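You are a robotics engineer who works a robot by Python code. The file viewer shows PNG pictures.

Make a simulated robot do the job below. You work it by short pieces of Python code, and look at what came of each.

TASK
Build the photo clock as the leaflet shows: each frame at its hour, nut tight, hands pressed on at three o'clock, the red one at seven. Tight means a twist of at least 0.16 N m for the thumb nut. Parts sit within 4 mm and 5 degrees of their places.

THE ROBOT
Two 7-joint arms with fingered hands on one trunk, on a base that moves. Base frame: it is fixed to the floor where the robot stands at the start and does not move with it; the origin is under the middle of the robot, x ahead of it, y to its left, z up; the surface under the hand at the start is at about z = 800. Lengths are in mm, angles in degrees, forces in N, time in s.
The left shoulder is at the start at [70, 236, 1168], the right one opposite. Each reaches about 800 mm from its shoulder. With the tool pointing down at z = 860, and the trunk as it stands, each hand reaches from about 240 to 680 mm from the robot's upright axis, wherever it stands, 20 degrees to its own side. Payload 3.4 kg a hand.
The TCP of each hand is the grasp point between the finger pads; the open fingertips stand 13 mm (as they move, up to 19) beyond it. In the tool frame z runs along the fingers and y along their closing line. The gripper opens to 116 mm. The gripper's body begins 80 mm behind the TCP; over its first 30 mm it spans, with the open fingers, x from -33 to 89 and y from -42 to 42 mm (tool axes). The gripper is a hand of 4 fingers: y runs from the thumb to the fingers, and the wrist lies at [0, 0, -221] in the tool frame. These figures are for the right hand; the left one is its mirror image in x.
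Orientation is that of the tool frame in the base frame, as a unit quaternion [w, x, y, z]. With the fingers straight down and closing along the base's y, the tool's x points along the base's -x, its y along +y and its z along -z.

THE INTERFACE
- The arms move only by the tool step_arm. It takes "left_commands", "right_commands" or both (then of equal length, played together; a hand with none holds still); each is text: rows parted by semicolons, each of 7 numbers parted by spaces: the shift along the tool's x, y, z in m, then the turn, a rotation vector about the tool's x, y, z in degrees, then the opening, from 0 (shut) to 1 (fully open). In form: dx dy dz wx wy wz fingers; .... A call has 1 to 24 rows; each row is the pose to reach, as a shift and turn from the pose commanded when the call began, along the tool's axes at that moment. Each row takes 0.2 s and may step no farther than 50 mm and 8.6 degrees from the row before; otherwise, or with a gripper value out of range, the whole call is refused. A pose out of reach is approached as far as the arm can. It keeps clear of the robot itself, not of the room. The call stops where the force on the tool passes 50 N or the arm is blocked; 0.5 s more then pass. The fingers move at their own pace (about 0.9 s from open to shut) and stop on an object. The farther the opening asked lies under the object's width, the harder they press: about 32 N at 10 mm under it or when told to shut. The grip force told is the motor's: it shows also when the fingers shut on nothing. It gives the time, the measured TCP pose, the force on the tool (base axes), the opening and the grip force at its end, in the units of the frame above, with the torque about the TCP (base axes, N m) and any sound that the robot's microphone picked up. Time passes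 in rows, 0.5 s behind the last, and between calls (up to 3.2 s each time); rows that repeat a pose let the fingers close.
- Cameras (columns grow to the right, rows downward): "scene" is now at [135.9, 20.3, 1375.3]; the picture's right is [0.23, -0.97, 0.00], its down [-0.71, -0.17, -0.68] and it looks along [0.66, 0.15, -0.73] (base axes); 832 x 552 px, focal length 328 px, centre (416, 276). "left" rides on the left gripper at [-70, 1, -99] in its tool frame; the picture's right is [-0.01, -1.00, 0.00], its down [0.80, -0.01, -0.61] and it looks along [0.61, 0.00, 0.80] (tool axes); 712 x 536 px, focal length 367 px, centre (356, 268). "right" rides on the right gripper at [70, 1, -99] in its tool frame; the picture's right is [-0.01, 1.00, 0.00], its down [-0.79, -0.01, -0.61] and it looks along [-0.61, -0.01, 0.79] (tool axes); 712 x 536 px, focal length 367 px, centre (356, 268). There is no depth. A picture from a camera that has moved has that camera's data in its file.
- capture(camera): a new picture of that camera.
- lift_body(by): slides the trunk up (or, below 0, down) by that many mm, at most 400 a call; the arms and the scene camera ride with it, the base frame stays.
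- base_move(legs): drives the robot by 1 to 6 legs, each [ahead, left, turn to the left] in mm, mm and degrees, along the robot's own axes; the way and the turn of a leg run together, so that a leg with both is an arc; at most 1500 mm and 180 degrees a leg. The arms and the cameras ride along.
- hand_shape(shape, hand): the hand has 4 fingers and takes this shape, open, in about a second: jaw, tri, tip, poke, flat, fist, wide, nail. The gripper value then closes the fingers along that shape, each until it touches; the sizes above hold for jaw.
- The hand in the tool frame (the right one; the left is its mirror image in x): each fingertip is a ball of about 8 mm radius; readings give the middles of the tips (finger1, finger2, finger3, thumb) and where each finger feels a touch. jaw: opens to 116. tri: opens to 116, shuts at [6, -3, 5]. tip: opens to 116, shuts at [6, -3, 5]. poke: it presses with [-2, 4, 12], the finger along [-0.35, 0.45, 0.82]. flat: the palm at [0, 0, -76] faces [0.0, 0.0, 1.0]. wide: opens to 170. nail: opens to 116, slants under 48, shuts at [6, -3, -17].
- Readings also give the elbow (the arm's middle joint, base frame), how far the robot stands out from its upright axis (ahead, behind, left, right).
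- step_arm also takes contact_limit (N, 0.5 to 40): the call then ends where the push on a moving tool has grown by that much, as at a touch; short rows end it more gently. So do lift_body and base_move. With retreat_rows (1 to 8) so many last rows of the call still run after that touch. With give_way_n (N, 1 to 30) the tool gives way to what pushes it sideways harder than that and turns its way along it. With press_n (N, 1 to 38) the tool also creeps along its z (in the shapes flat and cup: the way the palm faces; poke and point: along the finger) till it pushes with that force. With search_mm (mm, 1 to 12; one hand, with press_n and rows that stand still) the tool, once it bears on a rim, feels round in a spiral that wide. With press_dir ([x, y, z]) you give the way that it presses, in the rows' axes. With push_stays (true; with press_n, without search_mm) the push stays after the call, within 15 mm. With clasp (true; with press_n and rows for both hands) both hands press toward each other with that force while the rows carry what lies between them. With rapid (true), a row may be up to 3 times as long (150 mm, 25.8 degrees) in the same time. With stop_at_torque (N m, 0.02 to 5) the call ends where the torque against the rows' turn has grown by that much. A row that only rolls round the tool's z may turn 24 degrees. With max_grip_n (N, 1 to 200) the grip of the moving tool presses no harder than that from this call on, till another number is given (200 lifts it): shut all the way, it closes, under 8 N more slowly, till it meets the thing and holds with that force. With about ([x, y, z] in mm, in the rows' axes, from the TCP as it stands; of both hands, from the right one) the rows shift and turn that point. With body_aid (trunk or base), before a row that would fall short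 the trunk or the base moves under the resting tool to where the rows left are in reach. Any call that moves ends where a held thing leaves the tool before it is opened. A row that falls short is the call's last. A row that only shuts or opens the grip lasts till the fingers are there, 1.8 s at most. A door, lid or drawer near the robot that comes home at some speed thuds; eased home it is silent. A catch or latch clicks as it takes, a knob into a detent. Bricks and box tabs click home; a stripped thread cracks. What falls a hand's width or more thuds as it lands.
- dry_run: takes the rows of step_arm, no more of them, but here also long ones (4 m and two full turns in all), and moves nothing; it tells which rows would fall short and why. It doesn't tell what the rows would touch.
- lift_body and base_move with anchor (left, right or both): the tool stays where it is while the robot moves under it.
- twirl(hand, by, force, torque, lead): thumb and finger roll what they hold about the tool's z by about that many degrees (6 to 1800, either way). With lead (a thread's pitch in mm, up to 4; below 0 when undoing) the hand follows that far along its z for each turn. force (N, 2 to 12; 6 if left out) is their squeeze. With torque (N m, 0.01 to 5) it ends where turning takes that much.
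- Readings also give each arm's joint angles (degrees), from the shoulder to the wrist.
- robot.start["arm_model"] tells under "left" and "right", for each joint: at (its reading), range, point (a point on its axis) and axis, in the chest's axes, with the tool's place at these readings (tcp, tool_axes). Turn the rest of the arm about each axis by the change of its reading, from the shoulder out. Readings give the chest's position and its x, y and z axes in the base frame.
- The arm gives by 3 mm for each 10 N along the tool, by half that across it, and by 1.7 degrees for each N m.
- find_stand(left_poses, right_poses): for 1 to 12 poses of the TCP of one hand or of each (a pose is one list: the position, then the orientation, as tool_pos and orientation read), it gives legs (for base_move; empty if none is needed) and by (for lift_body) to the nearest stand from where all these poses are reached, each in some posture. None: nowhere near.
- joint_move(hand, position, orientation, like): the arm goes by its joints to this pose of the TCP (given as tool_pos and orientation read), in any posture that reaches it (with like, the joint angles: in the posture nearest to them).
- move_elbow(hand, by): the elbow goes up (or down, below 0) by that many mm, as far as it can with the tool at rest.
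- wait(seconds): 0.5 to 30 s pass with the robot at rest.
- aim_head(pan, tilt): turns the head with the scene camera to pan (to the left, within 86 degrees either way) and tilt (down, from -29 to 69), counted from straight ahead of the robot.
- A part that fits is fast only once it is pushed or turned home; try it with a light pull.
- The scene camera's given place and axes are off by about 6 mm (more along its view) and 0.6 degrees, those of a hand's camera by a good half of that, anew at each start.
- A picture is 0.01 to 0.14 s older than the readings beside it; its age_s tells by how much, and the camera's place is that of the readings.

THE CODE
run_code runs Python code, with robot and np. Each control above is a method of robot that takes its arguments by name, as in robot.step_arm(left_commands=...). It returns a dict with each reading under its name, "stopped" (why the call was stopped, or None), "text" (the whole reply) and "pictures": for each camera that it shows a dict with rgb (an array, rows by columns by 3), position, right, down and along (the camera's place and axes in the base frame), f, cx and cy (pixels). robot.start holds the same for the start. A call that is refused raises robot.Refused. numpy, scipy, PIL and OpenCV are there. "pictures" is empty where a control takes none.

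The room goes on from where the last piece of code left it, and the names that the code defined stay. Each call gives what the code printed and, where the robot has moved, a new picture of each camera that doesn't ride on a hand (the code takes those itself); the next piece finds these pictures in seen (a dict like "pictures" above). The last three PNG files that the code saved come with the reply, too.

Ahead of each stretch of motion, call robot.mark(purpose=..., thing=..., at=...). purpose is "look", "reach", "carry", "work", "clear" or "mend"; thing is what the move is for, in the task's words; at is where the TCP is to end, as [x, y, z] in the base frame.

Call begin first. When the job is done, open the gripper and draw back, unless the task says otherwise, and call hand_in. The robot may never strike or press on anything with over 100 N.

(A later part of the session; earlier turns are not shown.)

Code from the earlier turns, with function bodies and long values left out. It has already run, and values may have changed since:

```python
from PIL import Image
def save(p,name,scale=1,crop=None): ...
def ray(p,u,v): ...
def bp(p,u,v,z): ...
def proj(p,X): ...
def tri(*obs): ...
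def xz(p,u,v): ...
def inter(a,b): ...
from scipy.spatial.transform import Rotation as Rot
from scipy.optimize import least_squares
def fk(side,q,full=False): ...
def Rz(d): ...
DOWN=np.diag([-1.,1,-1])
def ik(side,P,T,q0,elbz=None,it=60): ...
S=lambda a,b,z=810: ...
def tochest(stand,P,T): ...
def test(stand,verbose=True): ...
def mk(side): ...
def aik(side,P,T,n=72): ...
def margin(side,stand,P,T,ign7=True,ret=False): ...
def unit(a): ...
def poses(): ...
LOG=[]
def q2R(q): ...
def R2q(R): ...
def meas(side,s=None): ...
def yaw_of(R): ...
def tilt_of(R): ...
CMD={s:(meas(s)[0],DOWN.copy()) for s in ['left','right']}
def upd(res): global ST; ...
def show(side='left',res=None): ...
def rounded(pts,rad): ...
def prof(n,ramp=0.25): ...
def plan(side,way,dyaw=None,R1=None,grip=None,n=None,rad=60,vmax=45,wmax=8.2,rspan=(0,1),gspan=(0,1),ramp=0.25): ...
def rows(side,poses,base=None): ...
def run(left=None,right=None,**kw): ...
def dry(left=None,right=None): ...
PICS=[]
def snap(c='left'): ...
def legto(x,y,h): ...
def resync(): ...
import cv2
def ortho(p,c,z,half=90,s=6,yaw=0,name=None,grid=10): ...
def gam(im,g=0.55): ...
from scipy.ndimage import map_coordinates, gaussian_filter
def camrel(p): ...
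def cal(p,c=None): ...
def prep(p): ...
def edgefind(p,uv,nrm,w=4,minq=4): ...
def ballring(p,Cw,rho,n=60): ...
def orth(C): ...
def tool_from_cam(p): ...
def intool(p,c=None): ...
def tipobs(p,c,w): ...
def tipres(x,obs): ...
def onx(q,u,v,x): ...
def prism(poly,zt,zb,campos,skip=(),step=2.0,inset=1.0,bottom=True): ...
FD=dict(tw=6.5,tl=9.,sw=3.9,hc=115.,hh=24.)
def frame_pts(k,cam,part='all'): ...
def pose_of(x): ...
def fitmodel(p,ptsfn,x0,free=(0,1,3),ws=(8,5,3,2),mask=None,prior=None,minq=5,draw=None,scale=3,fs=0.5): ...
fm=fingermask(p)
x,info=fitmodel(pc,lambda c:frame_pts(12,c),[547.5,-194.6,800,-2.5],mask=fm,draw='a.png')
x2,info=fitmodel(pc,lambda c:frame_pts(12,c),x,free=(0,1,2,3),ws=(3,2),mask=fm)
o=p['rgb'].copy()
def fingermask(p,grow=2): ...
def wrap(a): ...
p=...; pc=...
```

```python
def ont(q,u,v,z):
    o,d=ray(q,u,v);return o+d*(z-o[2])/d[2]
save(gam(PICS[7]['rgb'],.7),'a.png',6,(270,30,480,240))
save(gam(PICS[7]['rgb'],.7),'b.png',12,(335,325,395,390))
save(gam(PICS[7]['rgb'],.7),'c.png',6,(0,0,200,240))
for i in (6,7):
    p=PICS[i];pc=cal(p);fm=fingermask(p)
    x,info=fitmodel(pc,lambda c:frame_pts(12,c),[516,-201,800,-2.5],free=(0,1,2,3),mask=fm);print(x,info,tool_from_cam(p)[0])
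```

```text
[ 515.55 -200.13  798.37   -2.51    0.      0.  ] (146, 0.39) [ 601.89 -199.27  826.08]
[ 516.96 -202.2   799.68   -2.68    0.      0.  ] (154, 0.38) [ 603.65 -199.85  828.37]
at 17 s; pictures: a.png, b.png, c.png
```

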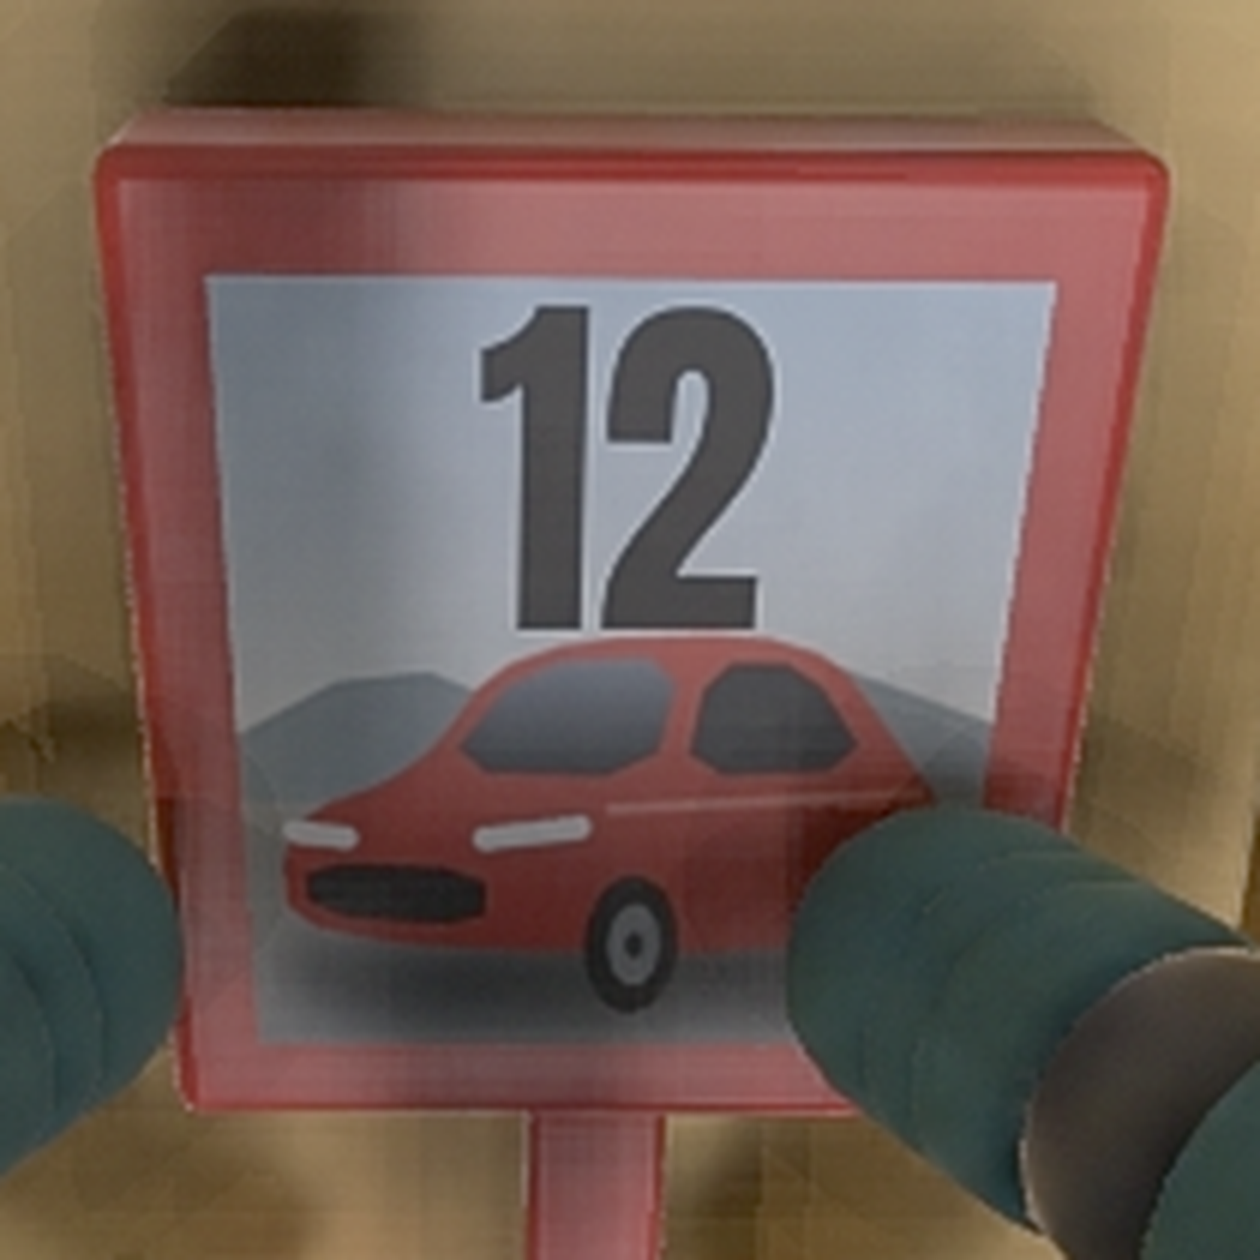

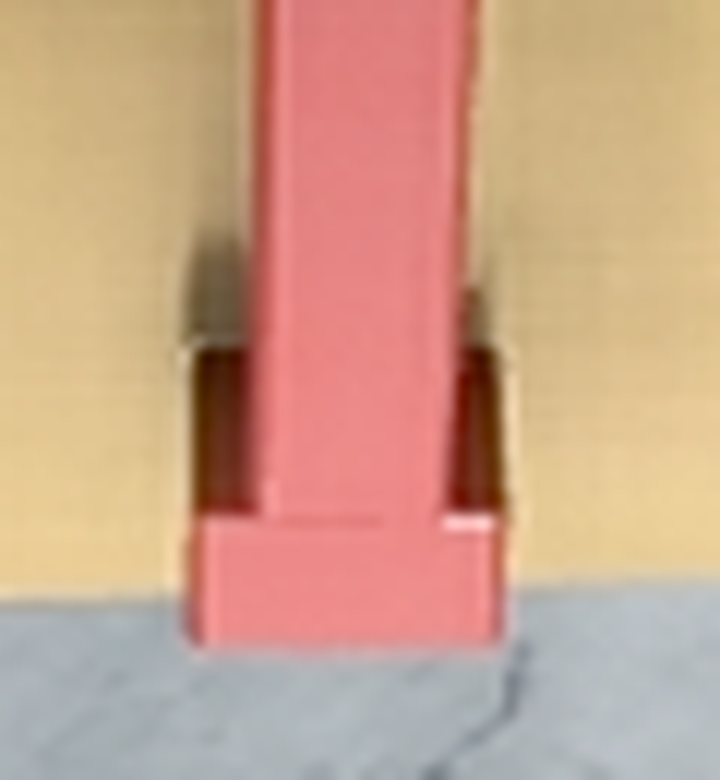

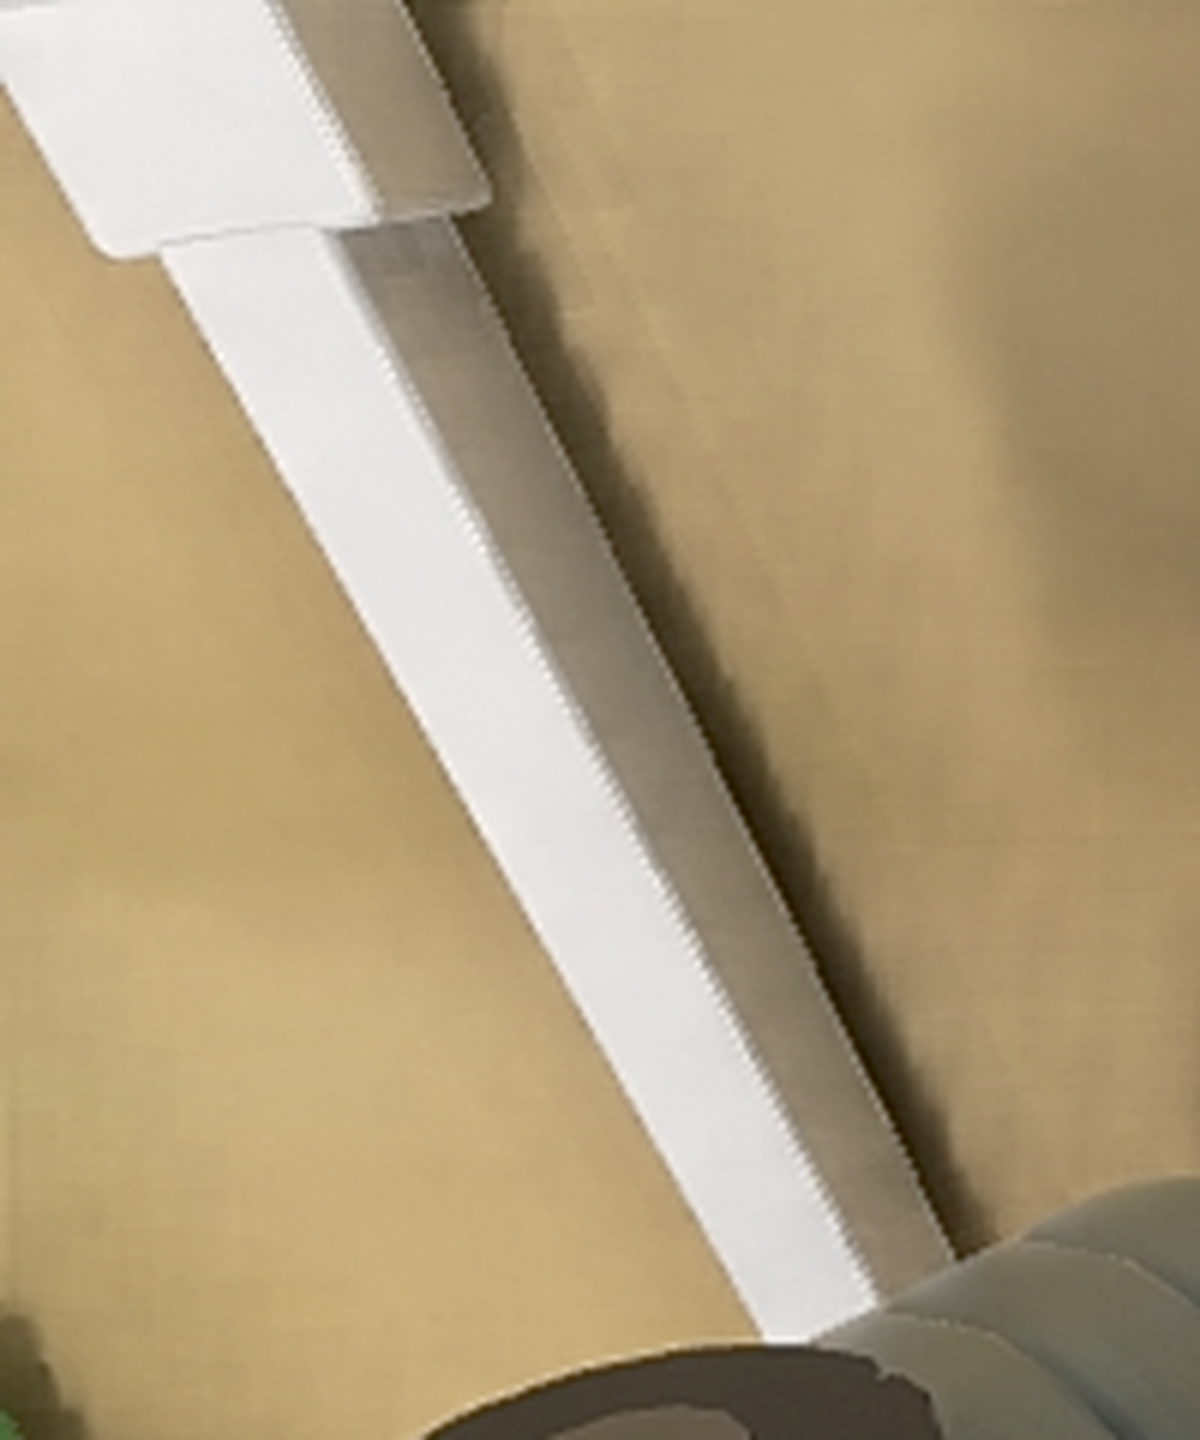

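```python
q=intool(PICS[7])
A=lambda a,b,z:ont(q,270+a/6,30+b/6,z)
B=lambda a,b,z:ont(q,335+a/12,325+b/12,z)
for z in (13.5,15):
    c=[A(207,277,z),A(1057,285,z),A(258,1043,z)];print(z,c,np.linalg.norm(c[0]-c[1]),np.linalg.norm(c[0]-c[2]))
    print(' outer',A(97,178,z+1),A(1170,185,z+1),A(186,1112,z+.5),'bottom',A(140,108,z+11),A(140,108,z+13))
    print(' T',B(190,652,z+1),B(503,652,z+1),B(192,517,z+1),'bot',B(195,345,z+8),B(195,345,z+9),'stem',A(528,1130,z+1.5),A(664,1130,z+1.5),B(255,505,z+1.5),B(452,505,z+1.5))
C=lambda a,b,z:ont(q,a/6,b/6,z)
print('white stem top edges',C(165,255,14.5),C(325,232,14.5),'bottom',[C(452,215,z) for z in(21,22,23,24)])
```

```text
13.5 [array([-47.81,  12.53,  13.5 ]), array([-47.81, -25.14,  13.5 ]), array([-9.99, 12.68, 13.5 ])] 37.674631939435244 37.81913677370459
 outer [-51.48  17.16  14.5 ] [-51.61 -29.67  14.5 ] [-5.36 17.08 14.  ] bottom [-52.92  16.52  24.5 ] [-52.67  16.82  26.5 ]
 T [86.76  0.32 14.5 ] [ 86.6  -12.52  14.5 ] [77.87  0.23 14.5 ] bot [75.91  0.21 21.5 ] [77.14  0.22 22.5 ] stem [-3.81 -2.19 15.  ] [-3.88 -9.95 15.  ] [77.73 -2.27 15.  ] [ 77.63 -10.13  15.  ]
15 [array([-47.54,  12.72,  15.  ]), array([-47.54, -25.47,  15.  ]), array([-9.19, 12.88, 15.  ])] 38.19623758487396 38.34274308997851
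 outer [-51.26  17.41  16.  ] [-51.39 -30.06  16.  ] [-4.5  17.33 15.5 ] bottom [-52.74  16.75  26.  ] [-52.49  17.05  28.  ]
 T [88.87  0.34 16.  ] [ 88.71 -12.68  16.  ] [79.86  0.25 16.  ] bot [77.76  0.23 23.  ] [78.99  0.24 24.  ] stem [-2.94 -2.2  16.5 ] [ -3.01 -10.07  16.5 ] [79.71 -2.29 16.5 ] [ 79.62 -10.25  16.5 ]
white stem top edges [-54.78  82.95  14.5 ] [-55.68  75.7   14.5 ] bottom [array([-55.68,  74.26,  21.  ]), array([-55.58,  74.92,  22.  ]), array([-55.48,  75.57,  23.  ]), array([-55.37,  76.22,  24.  ])]
at 17 s; pictures: none, as the robot has not moved
```

```python
FD.update(hc=116.3,hh=23.6,sw=3.95,ph=19.0)
def frame_pts(k,cam):
    tw,tl,sw,hc,hh,ph=[FD[a] for a in('tw','tl','sw','hc','hh','ph')]
    end=hc-36 if k%3 else hc-hh-3
    A=prism([(0,-tw),(tl,-tw),(tl,tw),(0,tw)],11.8,3,cam,skip=(1,),step=0.8)
    B=prism([(tl+6,-sw),(end,-sw),(end,sw),(tl+6,sw)],11.8,3,cam,skip=(1,3))
    R=Rz(30*k)[:2,:2];sq=[(-1,-1),(1,-1),(1,1),(-1,1)]
    H=prism([np.array([hc,0])+R@np.array(c)*hh for c in sq],12.3,0,cam,bottom=False,inset=2,step=3)
    m=~((H[0][:,0]<hc)&(abs(H[0][:,1])<7))
    Ph=prism([np.array([hc,0])+R@np.array(c)*ph for c in sq],13,13,cam,inset=1.5)
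    parts=[A,B,(H[0][m],H[1][m]),Ph]
    return np.vstack([a[0] for a in parts]),np.vstack([a[1] for a in parts])
def actual(p): return tool_from_cam(p)
robot.mark(purpose="mend",thing="frame 12",at=[573,-204,816])
P0,R0=CMD['left'];CMD['left']=(P0,Rz(-2.6)@DOWN);R0=CMD['left'][1]
T=lambda x,y,z:P0+R0@[x,y,z]
run(plan('left',[T(0,0,-10),T(29.7,-6.2,-10),T(29.7,-6.2,-3)],rad=8,vmax=12));show()
p=snap();prep(p);pc=cal(p)
x,info=fitmodel(pc,lambda c:frame_pts(12,c),[516,-202,800,-2.5],free=(0,1,2,3),mask=fingermask(p),draw='a.png');P,R=actual(p);print(x,info,P,yaw_of(R),'in tool',R.T@(x[:3]-P))
```

```text
t 18.3 stopped: None | pos [ 573.2 -205.2  831.8] yaw -2.64 tilt 0.51 F [0.7, 0.6, 0.2] T [-0.02, -0.01, 0.01] w 22.5 g 0.1
   q [72.7, 4.9, -86.1, 89.7, -107.1, 91.7, 11.5] elbow [622.9, 99.3, 1047.7] chest [230.0, -2.9, 1130.8] tips [[-19.2, 20.5, 5.5], [18.3, 19.6, 5.1], [19.8, -19.6, 4.9], [-19.1, -19.7, 5.2]]
    {"left joints allow a turn about the tool's z of": [180.0, -170.0]}
[ 515.46 -203.36  799.5    -2.7     0.      0.  ] (178, 0.19) [ 573.35 -205.61  830.42] -2.6137740596894297 in tool [57.88 -0.25 31.01]
at 18 s; pictures: scene, a.png
```

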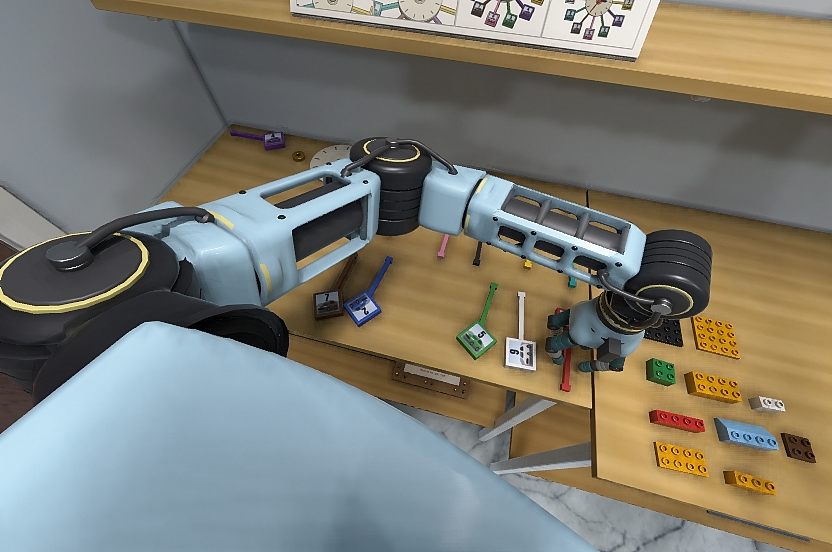

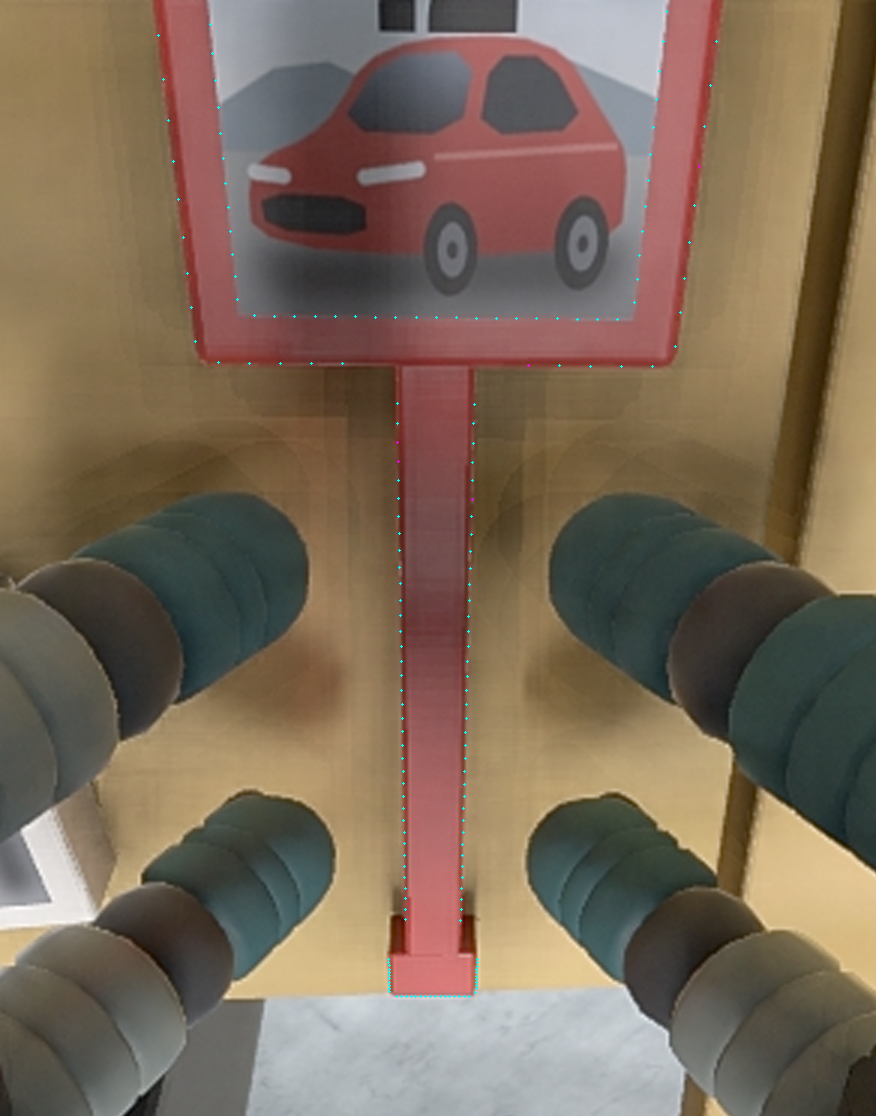

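```python
robot.mark(purpose="reach",thing="frame 12",at=[573,-206,813])
P0,R0=CMD['left'];T=lambda x,y,z:P0+R0@[x,y,z]
seq=[(T(0,-.2,z),R0,0.2) for z in (4,8,12,14,15.5,17,18,19,20,21)]
run(seq,contact_limit=2);show()
p=snap();prep(p);pc=cal(p)
x,info=fitmodel(pc,lambda c:frame_pts(12,c),[515.5,-203,800,-2.6],free=(0,1,2,3),mask=fingermask(p));P,R=actual(p);print(x,info,P,yaw_of(R),'in tool',R.T@(x[:3]-P))
```

```text
STOPPED stopped in row 8 (left hand): the force on the tool changed by as much as was asked; the commanded pose now lies on the row's line, as far along as the tool got
t 20.5 stopped: stopped in row 8 (left hand): the force on the tool changed by as much as was asked; the commanded pose now lies on the row's line, as far along as the tool got | pos [ 574.  -204.5  813.7] yaw -2.64 tilt 0.51 F [-0.3, -0.3, -0.3] T [0.0, 0.01, 0.0] w 22.5 g 0.1
   q [71.4, 4.8, -87.5, 88.5, -108.4, 89.9, 10.9] elbow [618.7, 101.5, 1042.2] chest [230.0, -2.9, 1130.7] tips [[-19.6, 19.9, 4.6], [18.3, 19.6, 5.1], [19.8, -19.6, 4.9], [-19.4, -20.0, 5.7]]
    {"left joints allow a turn about the tool's z of": [180.0, -180.0], 'stopped in row 8 (left hand)': "the force on the tool changed by as much as was asked; the commanded pose now lies on the row's line, as far along as the tool got"}
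[ 515.   -202.1   800.28   -2.69    0.      0.  ] (182, 0.19) [ 573.19 -204.73  814.16] -2.566743266053546 in tool [58.21  0.09 14.02]
at 20 s; pictures: scene
```

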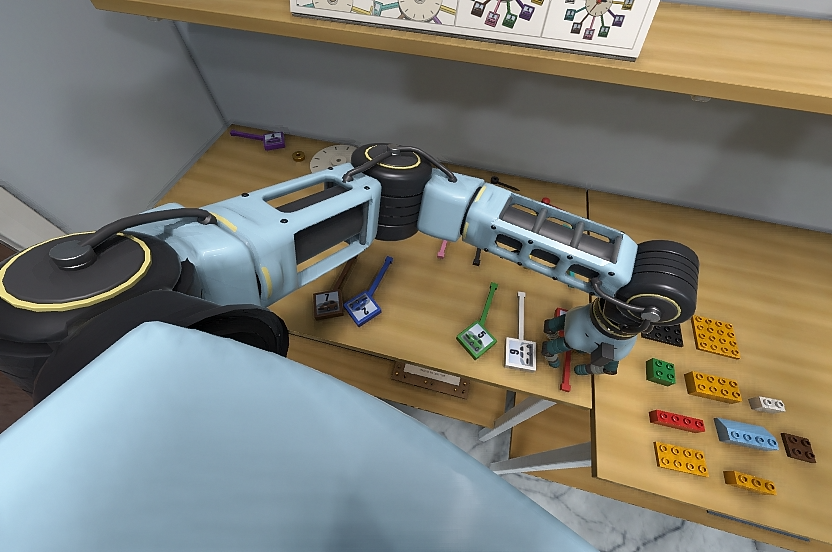

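```python
def grip(side,g,**kw):
    P,R=CMD[side];return run(**{side:[(P,R,g)]},**kw)
CMD['left']=(np.array([573.4,-205.0,813.9]),Rz(-2.6)@DOWN)
grip('left',0.0,max_grip_n=14);show()
def inhand(p,k,flip=False,d=58,draw=None,x0=None,free=(0,1,2,3,4)):
    """pose of the held frame in the tool frame turned upright (x along -tool x, z up)"""
    prep(p);q=intool(p);q=dict(q,position=DOWN@q['position'],right=DOWN@q['right'],down=DOWN@q['down'],along=DOWN@q['along'])
    x0=x0 if x0 is not None else ([d,0,-14,180] if flip else [-d,0,-14,0])
    return fitmodel(q,lambda c:frame_pts(k,c),x0,free=free,mask=fingermask(p),draw=draw,prior={2:2.0,4:2.0})
p=snap();print(inhand(p,12,draw='a.png'))
```

```text
t 21.7 stopped: None | pos [ 574.1 -204.4  813.8] yaw -2.64 tilt 0.51 F [0.1, -0.4, -0.7] T [0.02, -0.02, -0.01] w 4.0 g 13.3
   q [71.4, 4.8, -87.5, 88.5, -108.4, 89.9, 10.9] elbow [618.7, 101.5, 1042.2] chest [230.0, -2.9, 1130.8] tips [[-18.6, 10.7, 4.0], [19.4, 9.5, 4.4], [18.7, -8.6, 3.7], [-19.8, -7.6, 4.6]]
    {'left_mean force': [-0.43, 0.07, 0.47], 'left_touch': [[-18.9, 5.9, 3.7], [17.3, 3.5, 3.2], [19.2, -3.9, 4.4], [-18.2, -1.8, 3.0]], 'right_mean force': [0.01, -0.08, -0.25], "left joints allow a turn about the tool's z of": [180.0, -180.0]}
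(array([-58.55,  -2.12, -14.11,   1.08,   0.24,   0.  ]), (107, 0.39))
at 22 s; pictures: scene, a.png
```

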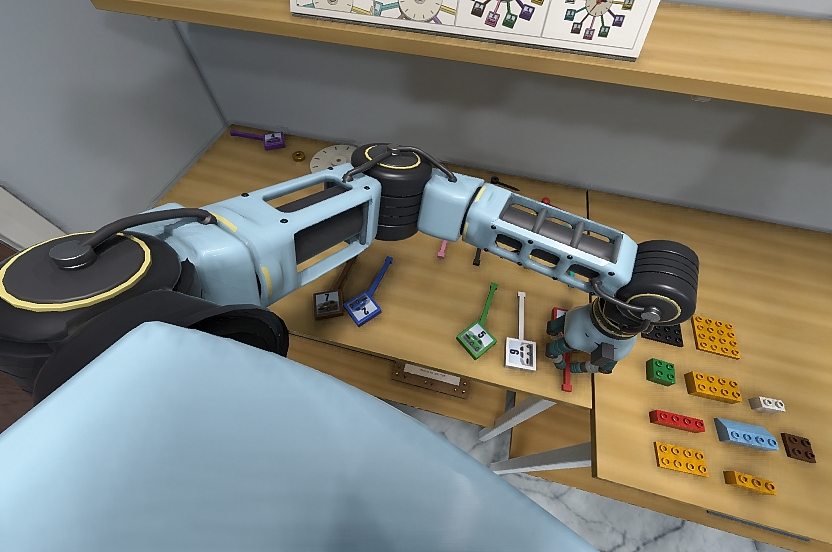

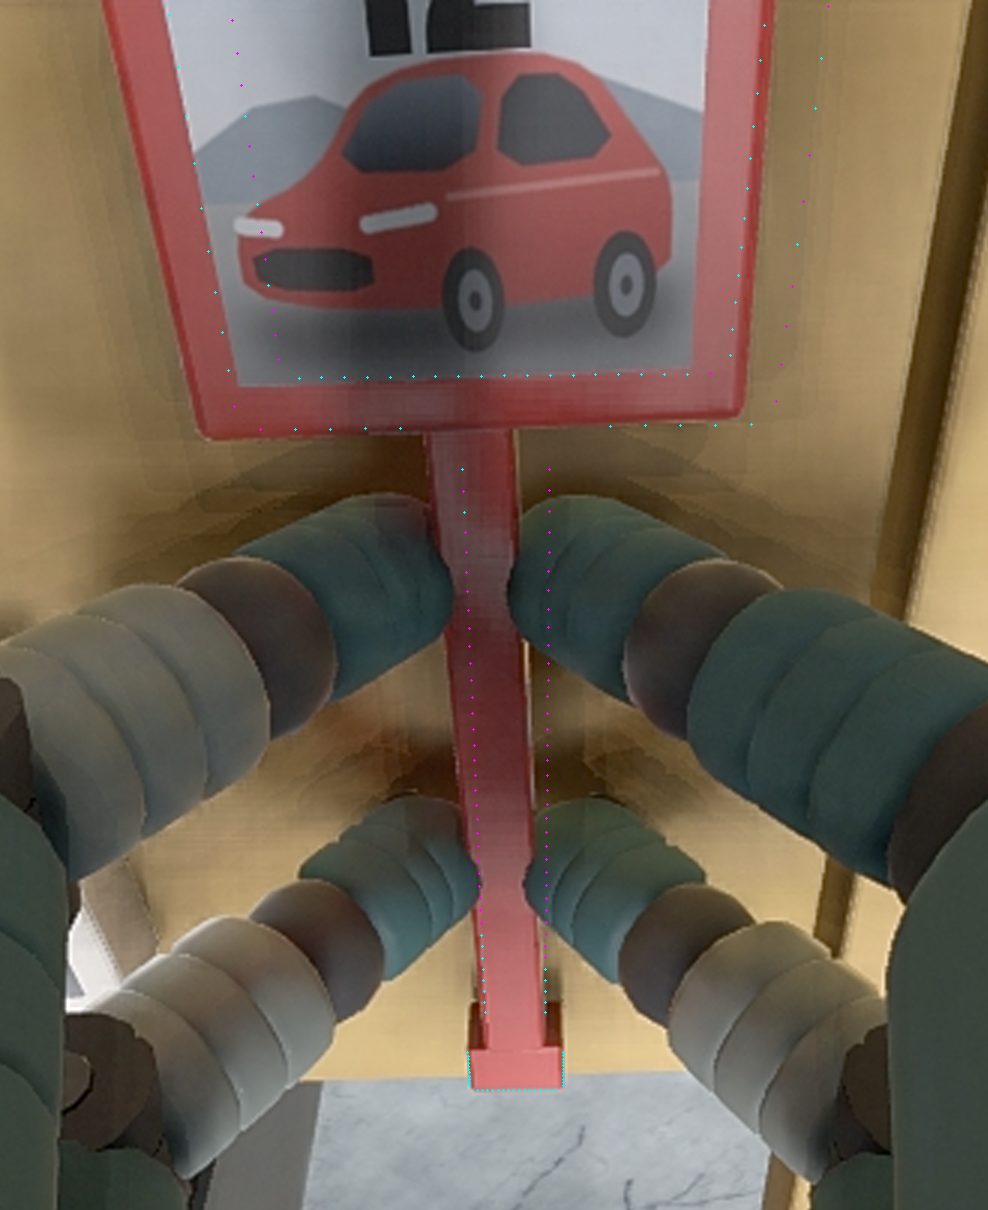

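```python
def score(p,ptsfn,x,mask):
    t,R=pose_of(x);X,T=ptsfn(R.T@(p['position']-t));uv=proj(p,X@R.T+t)
    if 'gm' not in p:
        I=prep(p);g=np.sqrt(sum(cv2.Sobel(I[...,i],-1,1,0)**2+cv2.Sobel(I[...,i],-1,0,1)**2 for i in range(3)))/8
        p['gm']=gaussian_filter(np.minimum(g,15)*(1 if mask is None else ~mask),1.0)
    return map_coordinates(p['gm'],[uv[:,1]-.5,uv[:,0]-.5],order=1).sum()
def upright(p):
    q=intool(p);return dict(q,position=DOWN@q['position'],right=DOWN@q['right'],down=DOWN@q['down'],along=DOWN@q['along'])
def inhand(p,k,flip=False,d=58,draw=None,free=(0,1,2,3,4,5)):
    prep(p);q=upright(p);fm=fingermask(p);fn=lambda c:frame_pts(k,c);best=[]
    for dy in np.arange(-4,4.1,1):
        for a in np.arange(-7,7.1,1):
            for dd in (-2,0,2):
                yw=a+180*flip;o=np.array([0,dy])-unit(yw)*(d+dd);x=[o[0],o[1],-14,yw]
                best.append((score(q,fn,x,fm),x))
    best.sort(key=lambda b:-b[0])
    return fitmodel(q,fn,best[0][1],free=free,ws=(5,4,3,2,2),mask=fm,draw=draw,prior={2:1.0,4:1.0,5:1.0})
xh,info=inhand(PICS[-1],12,draw='b.png');print(xh,info)
HUB=np.array([632,508.]);A12=19.
robot.mark(purpose="carry",thing="frame 12",at=[721,539,814])
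P0,R0=CMD['left'];g=HUB+unit(A12)*95
Lp=plan('left',[P0+[0,0,40],(660,150,860),(718,420,850),(*g,846),(*g,830)],dyaw=A12-xh[3]-yaw_of(R0),rad=[35,150,100,12],rspan=(0.1,0.9))
print(len(Lp),dry(Lp))
run(Lp);show();p=snap();save(p,'a.png',2)
```

```text
[-58.04  -2.43 -13.84   3.16  -0.47  -0.73] (142, 0.24)
22 every row is in reach
left fingertips at the last pose, as now bent (base frame): [[738.0, 555.0, 824.0], [702.0, 542.0, 824.0], [707.0, 525.0, 824.0], [743.0, 537.0, 824.0]]
t 27.4 stopped: None | pos [722.4 539.3 827.6] yaw 15.63 tilt 0.23 F [0.0, 0.4, -0.4] T [-0.01, 0.04, -0.03] w 3.8 g 14.3
   q [65.4, 102.7, -87.7, 74.3, -78.5, 70.8, -84.2] elbow [442.6, 460.8, 1144.8] chest [228.1, -0.7, 1131.0] tips [[-18.6, 10.7, 4.0], [19.4, 9.5, 4.4], [18.7, -8.6, 3.7], [-19.8, -7.6, 4.6]]
    {'left_touch': [[-18.7, 4.4, 3.6], [18.1, 4.3, 4.6], [19.3, -3.4, 4.1], [-18.8, -2.8, 3.8]], "left joints allow a turn about the tool's z of": [80.0, -250.0]}
at 27 s; pictures: scene, b.png, a.png
```

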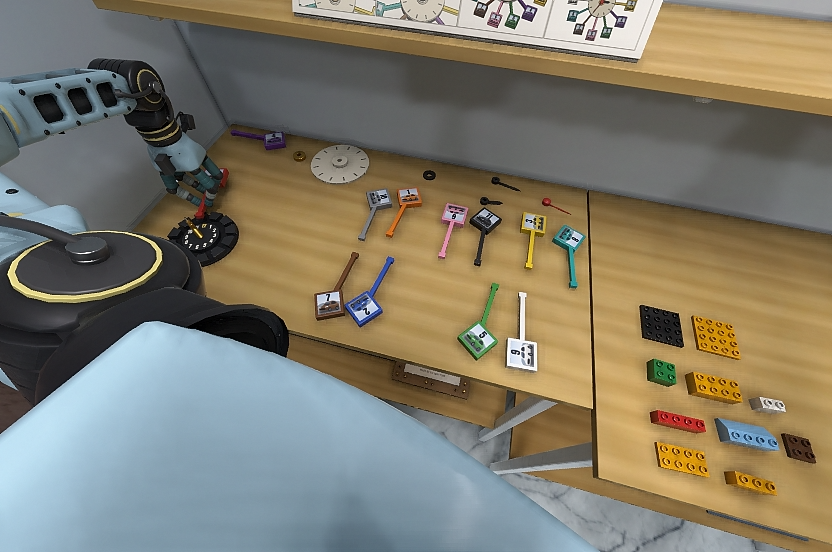

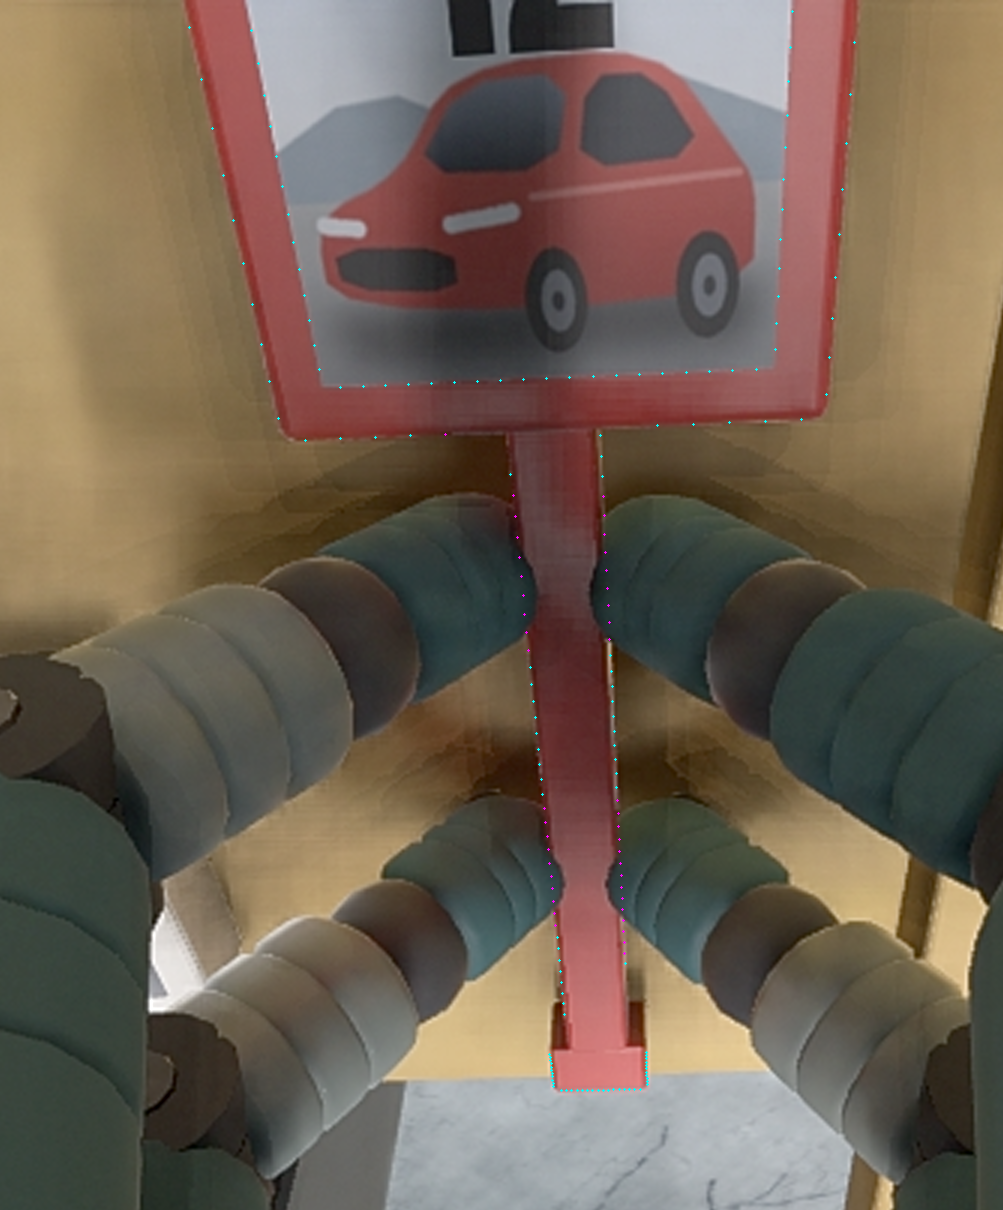

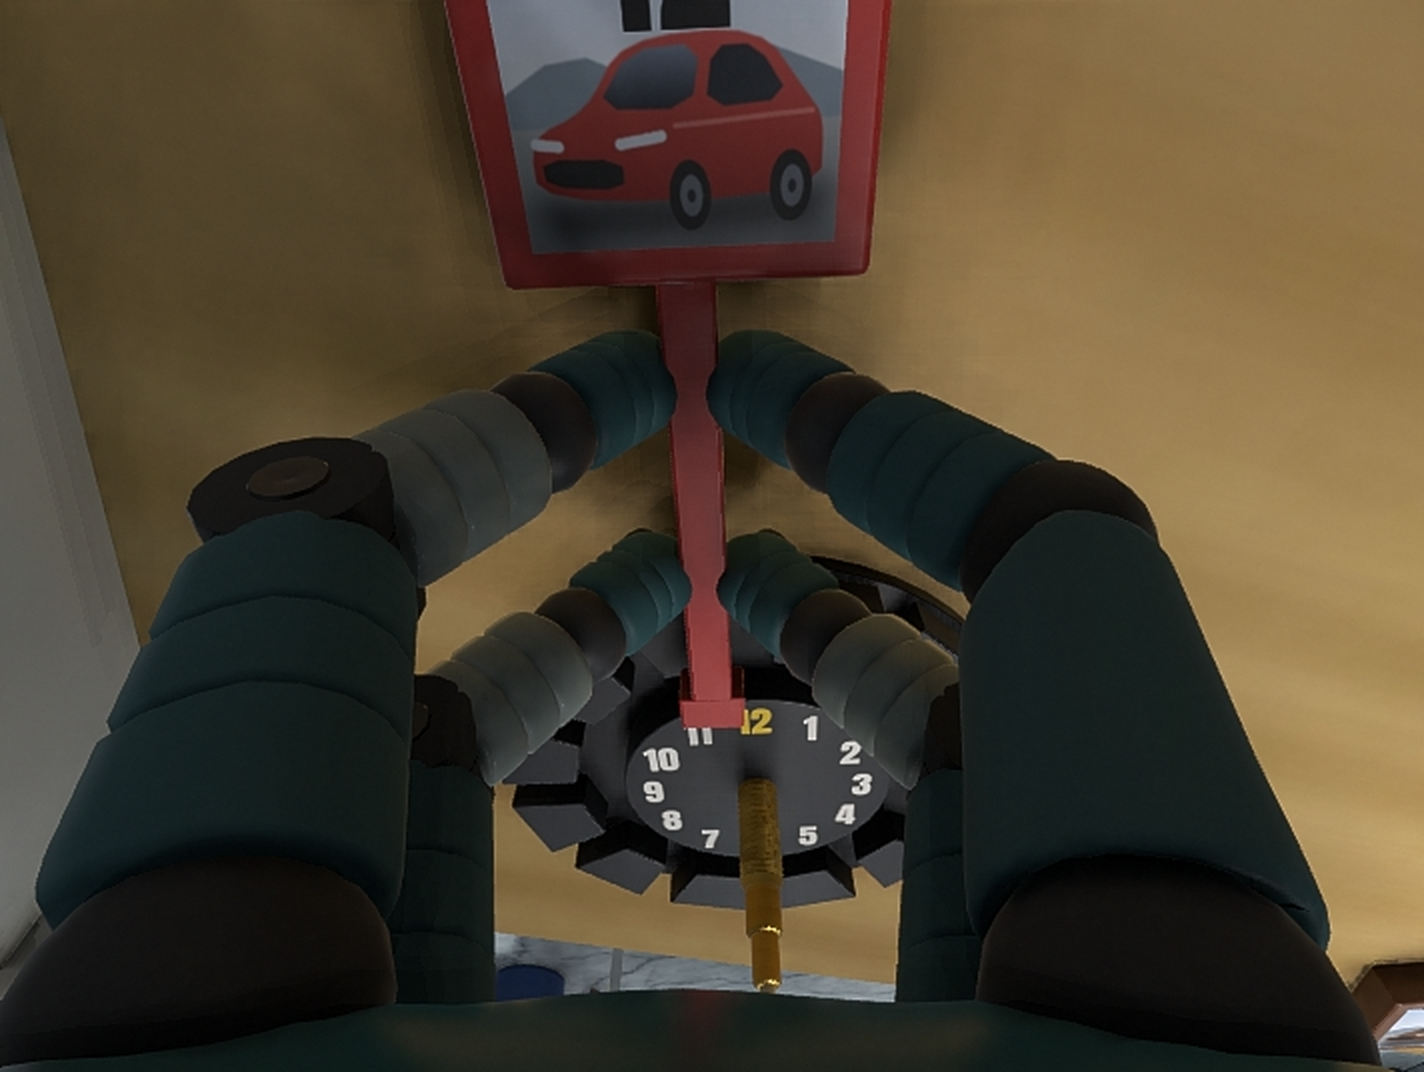

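```python
HD=dict(r0=34.8,a=45.3,b=64.8,w=4.8,zt=12.,zb=3.,rb=68.)
def block(j,D=None):
    D=D or HD;h=np.radians(15);out=[]
    for dist,sg in ((D['a'],-1),(D['b'],-1),(D['b'],1),(D['a'],1)):
        out.append((dist,sg*(dist*np.tan(h)-D['w']/np.cos(h))))
    R=Rz(15+30*j)[:2,:2];return [R@np.array(o) for o in out]
def circle(r,z,n=72,a0=0,a1=360):
    th=np.radians(np.linspace(a0,a1,n,endpoint=False));return np.c_[r*np.cos(th),r*np.sin(th),z+0*th],np.c_[-np.sin(th),np.cos(th),0*th]
def hub_pts(cam,D=None,filled=()):
    D=D or HD;parts=[prism(block(j,D),D['zt'],D['zt'],cam,inset=2,step=2.5) for j in range(12)]+[circle(D['r0'],D['zt'],90)]
    return np.vstack([a[0] for a in parts]),np.vstack([a[1] for a in parts])
def hullmask(p,X,m=None,grow=2):
    mm=np.zeros(p['rgb'].shape[:2],np.uint8);cv2.fillConvexPoly(mm,cv2.convexHull(np.clip(proj(p,X),-3000,3000).astype(np.int32)),1)
    mm=cv2.dilate(mm,np.ones((2*grow+1,)*2,np.uint8))>0;return mm if m is None else m|mm
def shaftmask(p,c,m=None): return hullmask(p,np.vstack([circle(6,12,12)[0],circle(4,66,12)[0]])+c,m)
def framemask(p,x,k,m=None):
    t,R=pose_of(x);box=lambda a,b,w,z0,z1:np.array([[u,v,z] for u in(a,b) for v in(-w,w) for z in (z0,z1)],float)
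    for X in (box(0,9,6.5,3,12),box(0,95,4,3,12),box(-24,24,24,0,13)@Rz(30*k).T+[FD['hc'],0,0]): m=hullmask(p,X@R.T+t,m)
    return m
p=PICS[-1];xh,info=inhand(p,12);print('held',xh,info)
q=upright(p);mk_=framemask(q,xh,12,fingermask(p))
P,R=actual(p);print(P,yaw_of(R))
pc=cal(p);c0=bp(pc,758/2,777/2,812);print(c0)
xs=[]
for pp,c,nm in ((PICS[2],[632,502],'a.png'),(PICS[4],[632,502],None),(p,c0[:2],'b.png')):
    pc=cal(pp);m=shaftmask(pc,np.r_[c,800],mk_ if pp is p else fingermask(pp))
    best=max(((score(pc,hub_pts,[c[0]+i,c[1]+j,800,a],m),[c[0]+i,c[1]+j,800,a]) for i in range(-4,5,2) for j in range(-4,5,2) for a in (16,18,20,22)),key=lambda b:b[0])
    x,info=fitmodel(pc,hub_pts,best[1],ws=(3,2,2),mask=m,minq=2.5,draw=nm,scale=6);print(x,info);xs.append(x)
```

```text
held [-57.71  -2.79 -13.26   3.02   0.04  -0.13] (138, 0.26)
[723.93 540.41 828.78] 15.781774474258302
[633.46 500.1  812.  ]
[629.83 505.   800.    20.1    0.     0.  ] (415, 0.3)
[630.61 501.2  800.    20.05   0.     0.  ] (417, 0.37)
[628.35 498.4  800.    19.65   0.     0.  ] (169, 0.62)
at 27 s; pictures: a.png
```

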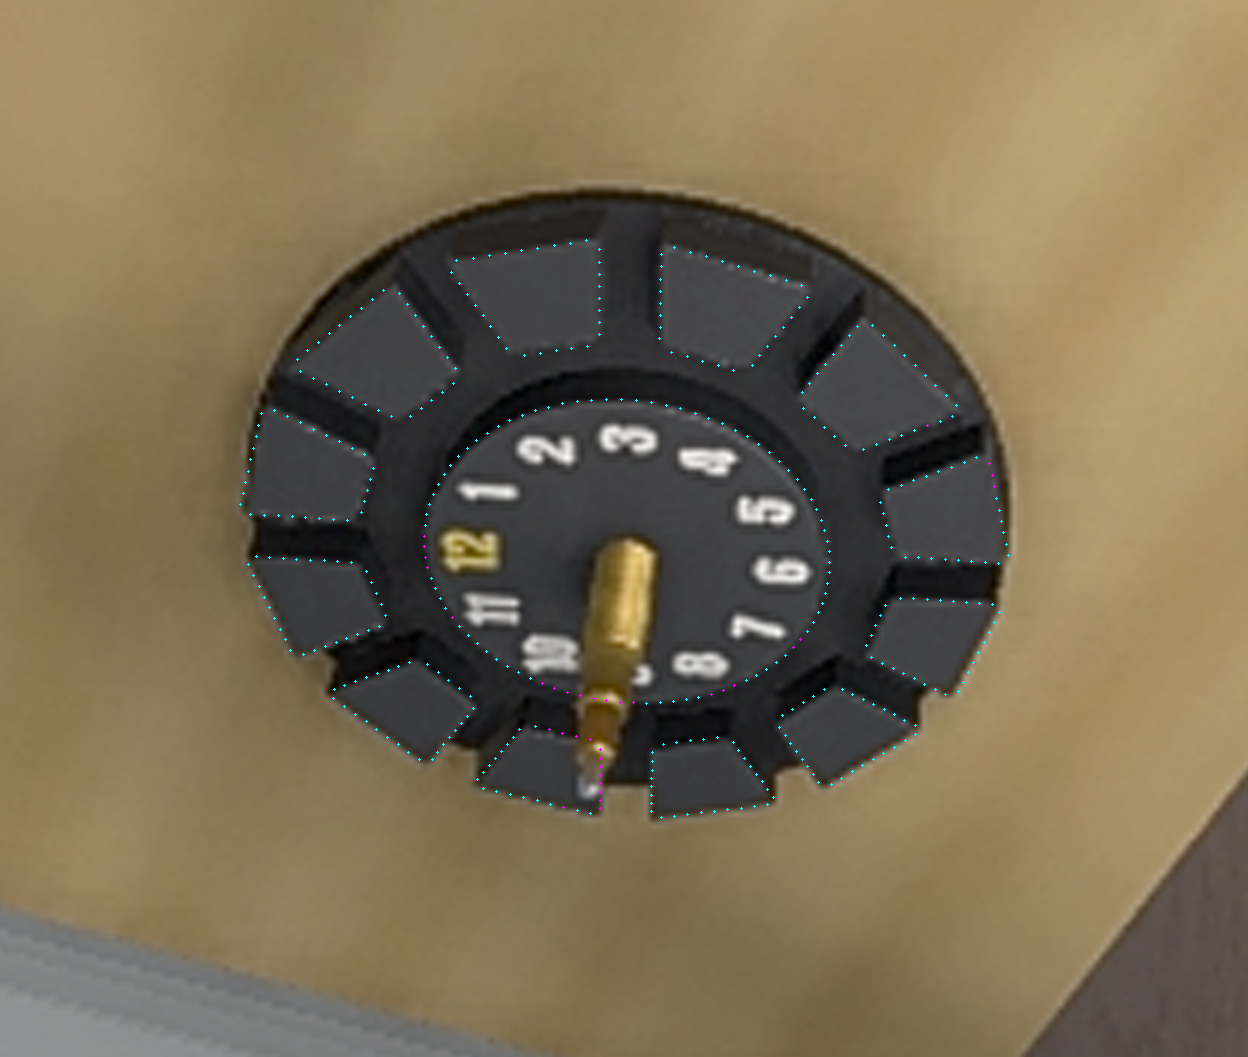

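```python
def collect(p,ptsfn,x,mask,w=2,minq=2.5):
    t,R=pose_of(x);X,T=ptsfn(R.T@(p['position']-t))
    uv=proj(p,X@R.T+t);d=proj(p,(X+T*.5)@R.T+t)-uv;d/=np.linalg.norm(d,axis=1)[:,None];n=np.c_[-d[:,1],d[:,0]]
    e,sg=edgefind(p,uv,n,w,minq);ok=sg>0
    for pts in (uv,e):
        iu=np.clip(pts.astype(int),0,[mask.shape[1]-1,mask.shape[0]-1]);ok&=~mask[iu[:,1],iu[:,0]]
    return ok,e,n,np.clip(sg/10,.3,1)
def hub_pts(cam,D=None):
    D=D or HD;X=[];T=[]
    for j in range(12):
        B=block(j,D)
        for i in range(4):
            a,b=B[i],B[(i+1)%4];t=(b-a)/np.linalg.norm(b-a)
            for s in np.linspace(.13,.87,7): X.append([*(a+(b-a)*s),D['zt']]);T.append([*t,0])
    c=circle(D['r0'],D['zt'],90);return np.vstack([X,c[0]]),np.vstack([T,c[1]])
pn=PICS[-1];views=[]
for pp,x in zip((PICS[2],PICS[4],pn),xs):
    pc=cal(pp);m=shaftmask(pc,np.r_[x[:2],800],mk_ if pp is pn else fingermask(pp))
    x,info=fitmodel(pc,hub_pts,x,free=(0,1,2,3),ws=(4,3,2,2),mask=m,minq=2.5);print(x,info);views.append([pc,m,x])
for it in range(3):
    ob=[collect(pc,hub_pts,x,m) for pc,m,x in views]
    def f(y):
        D=dict(HD,r0=y[0],a=y[1],b=y[2],w=y[3]);X=hub_pts(None,D)[0];r=[]
        for i,((pc,m,x),(ok,e,n,wt)) in enumerate(zip(views,ob)):
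            t,R=pose_of(y[4+4*i:8+4*i]);r.append((((proj(pc,X@R.T+t)-e)*n).sum(1)*wt)[ok]);r.append([(t[2]-800)/1.0])
        return np.concatenate(r)
    s=least_squares(f,np.r_[HD['r0'],HD['a'],HD['b'],HD['w'],np.concatenate([v[2][:4] for v in views])],loss='soft_l1',f_scale=.4)
    HD.update(zip(('r0','a','b','w'),s.x[:4]))
    for i,v in enumerate(views): v[2]=s.x[4+4*i:8+4*i]
    print(s.x)
pc,m,x=views[2]
x,info=fitmodel(pc,hub_pts,x,free=(0,1,2,3),ws=(2,),mask=m,minq=2.5,draw='c.png',scale=4);print(x,info)
_=ortho(dict(pc,rgb=gam(pc['rgb'])),x[:2],x[2]+12,yaw=x[3],half=75,s=7,name='d.png')
```

```text
[629.94 504.31 800.79  20.12   0.     0.  ] (392, 0.35)
[630.25 502.63 798.53  20.04   0.     0.  ] (394, 0.36)
[631.71 499.2  802.14  19.56   0.     0.  ] (159, 0.33)
[ 34.35  45.95  64.78   4.61 629.85 504.79 800.21  20.1  630.22 502.79 798.35  19.97 631.75 499.5  802.08  19.77]
[ 34.31  45.99  64.74   4.58 629.86 504.78 800.2   20.1  630.23 502.71 798.42  19.96 632.58 499.79 802.51  19.86]
[ 34.31  45.98  64.74   4.57 629.85 504.78 800.2   20.1  630.23 502.72 798.41  19.96 632.6  499.79 802.52  19.88]
[632.59 499.79 802.52  19.86   0.     0.  ] (165, 0.26)
at 27 s; pictures: c.png, d.png
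```

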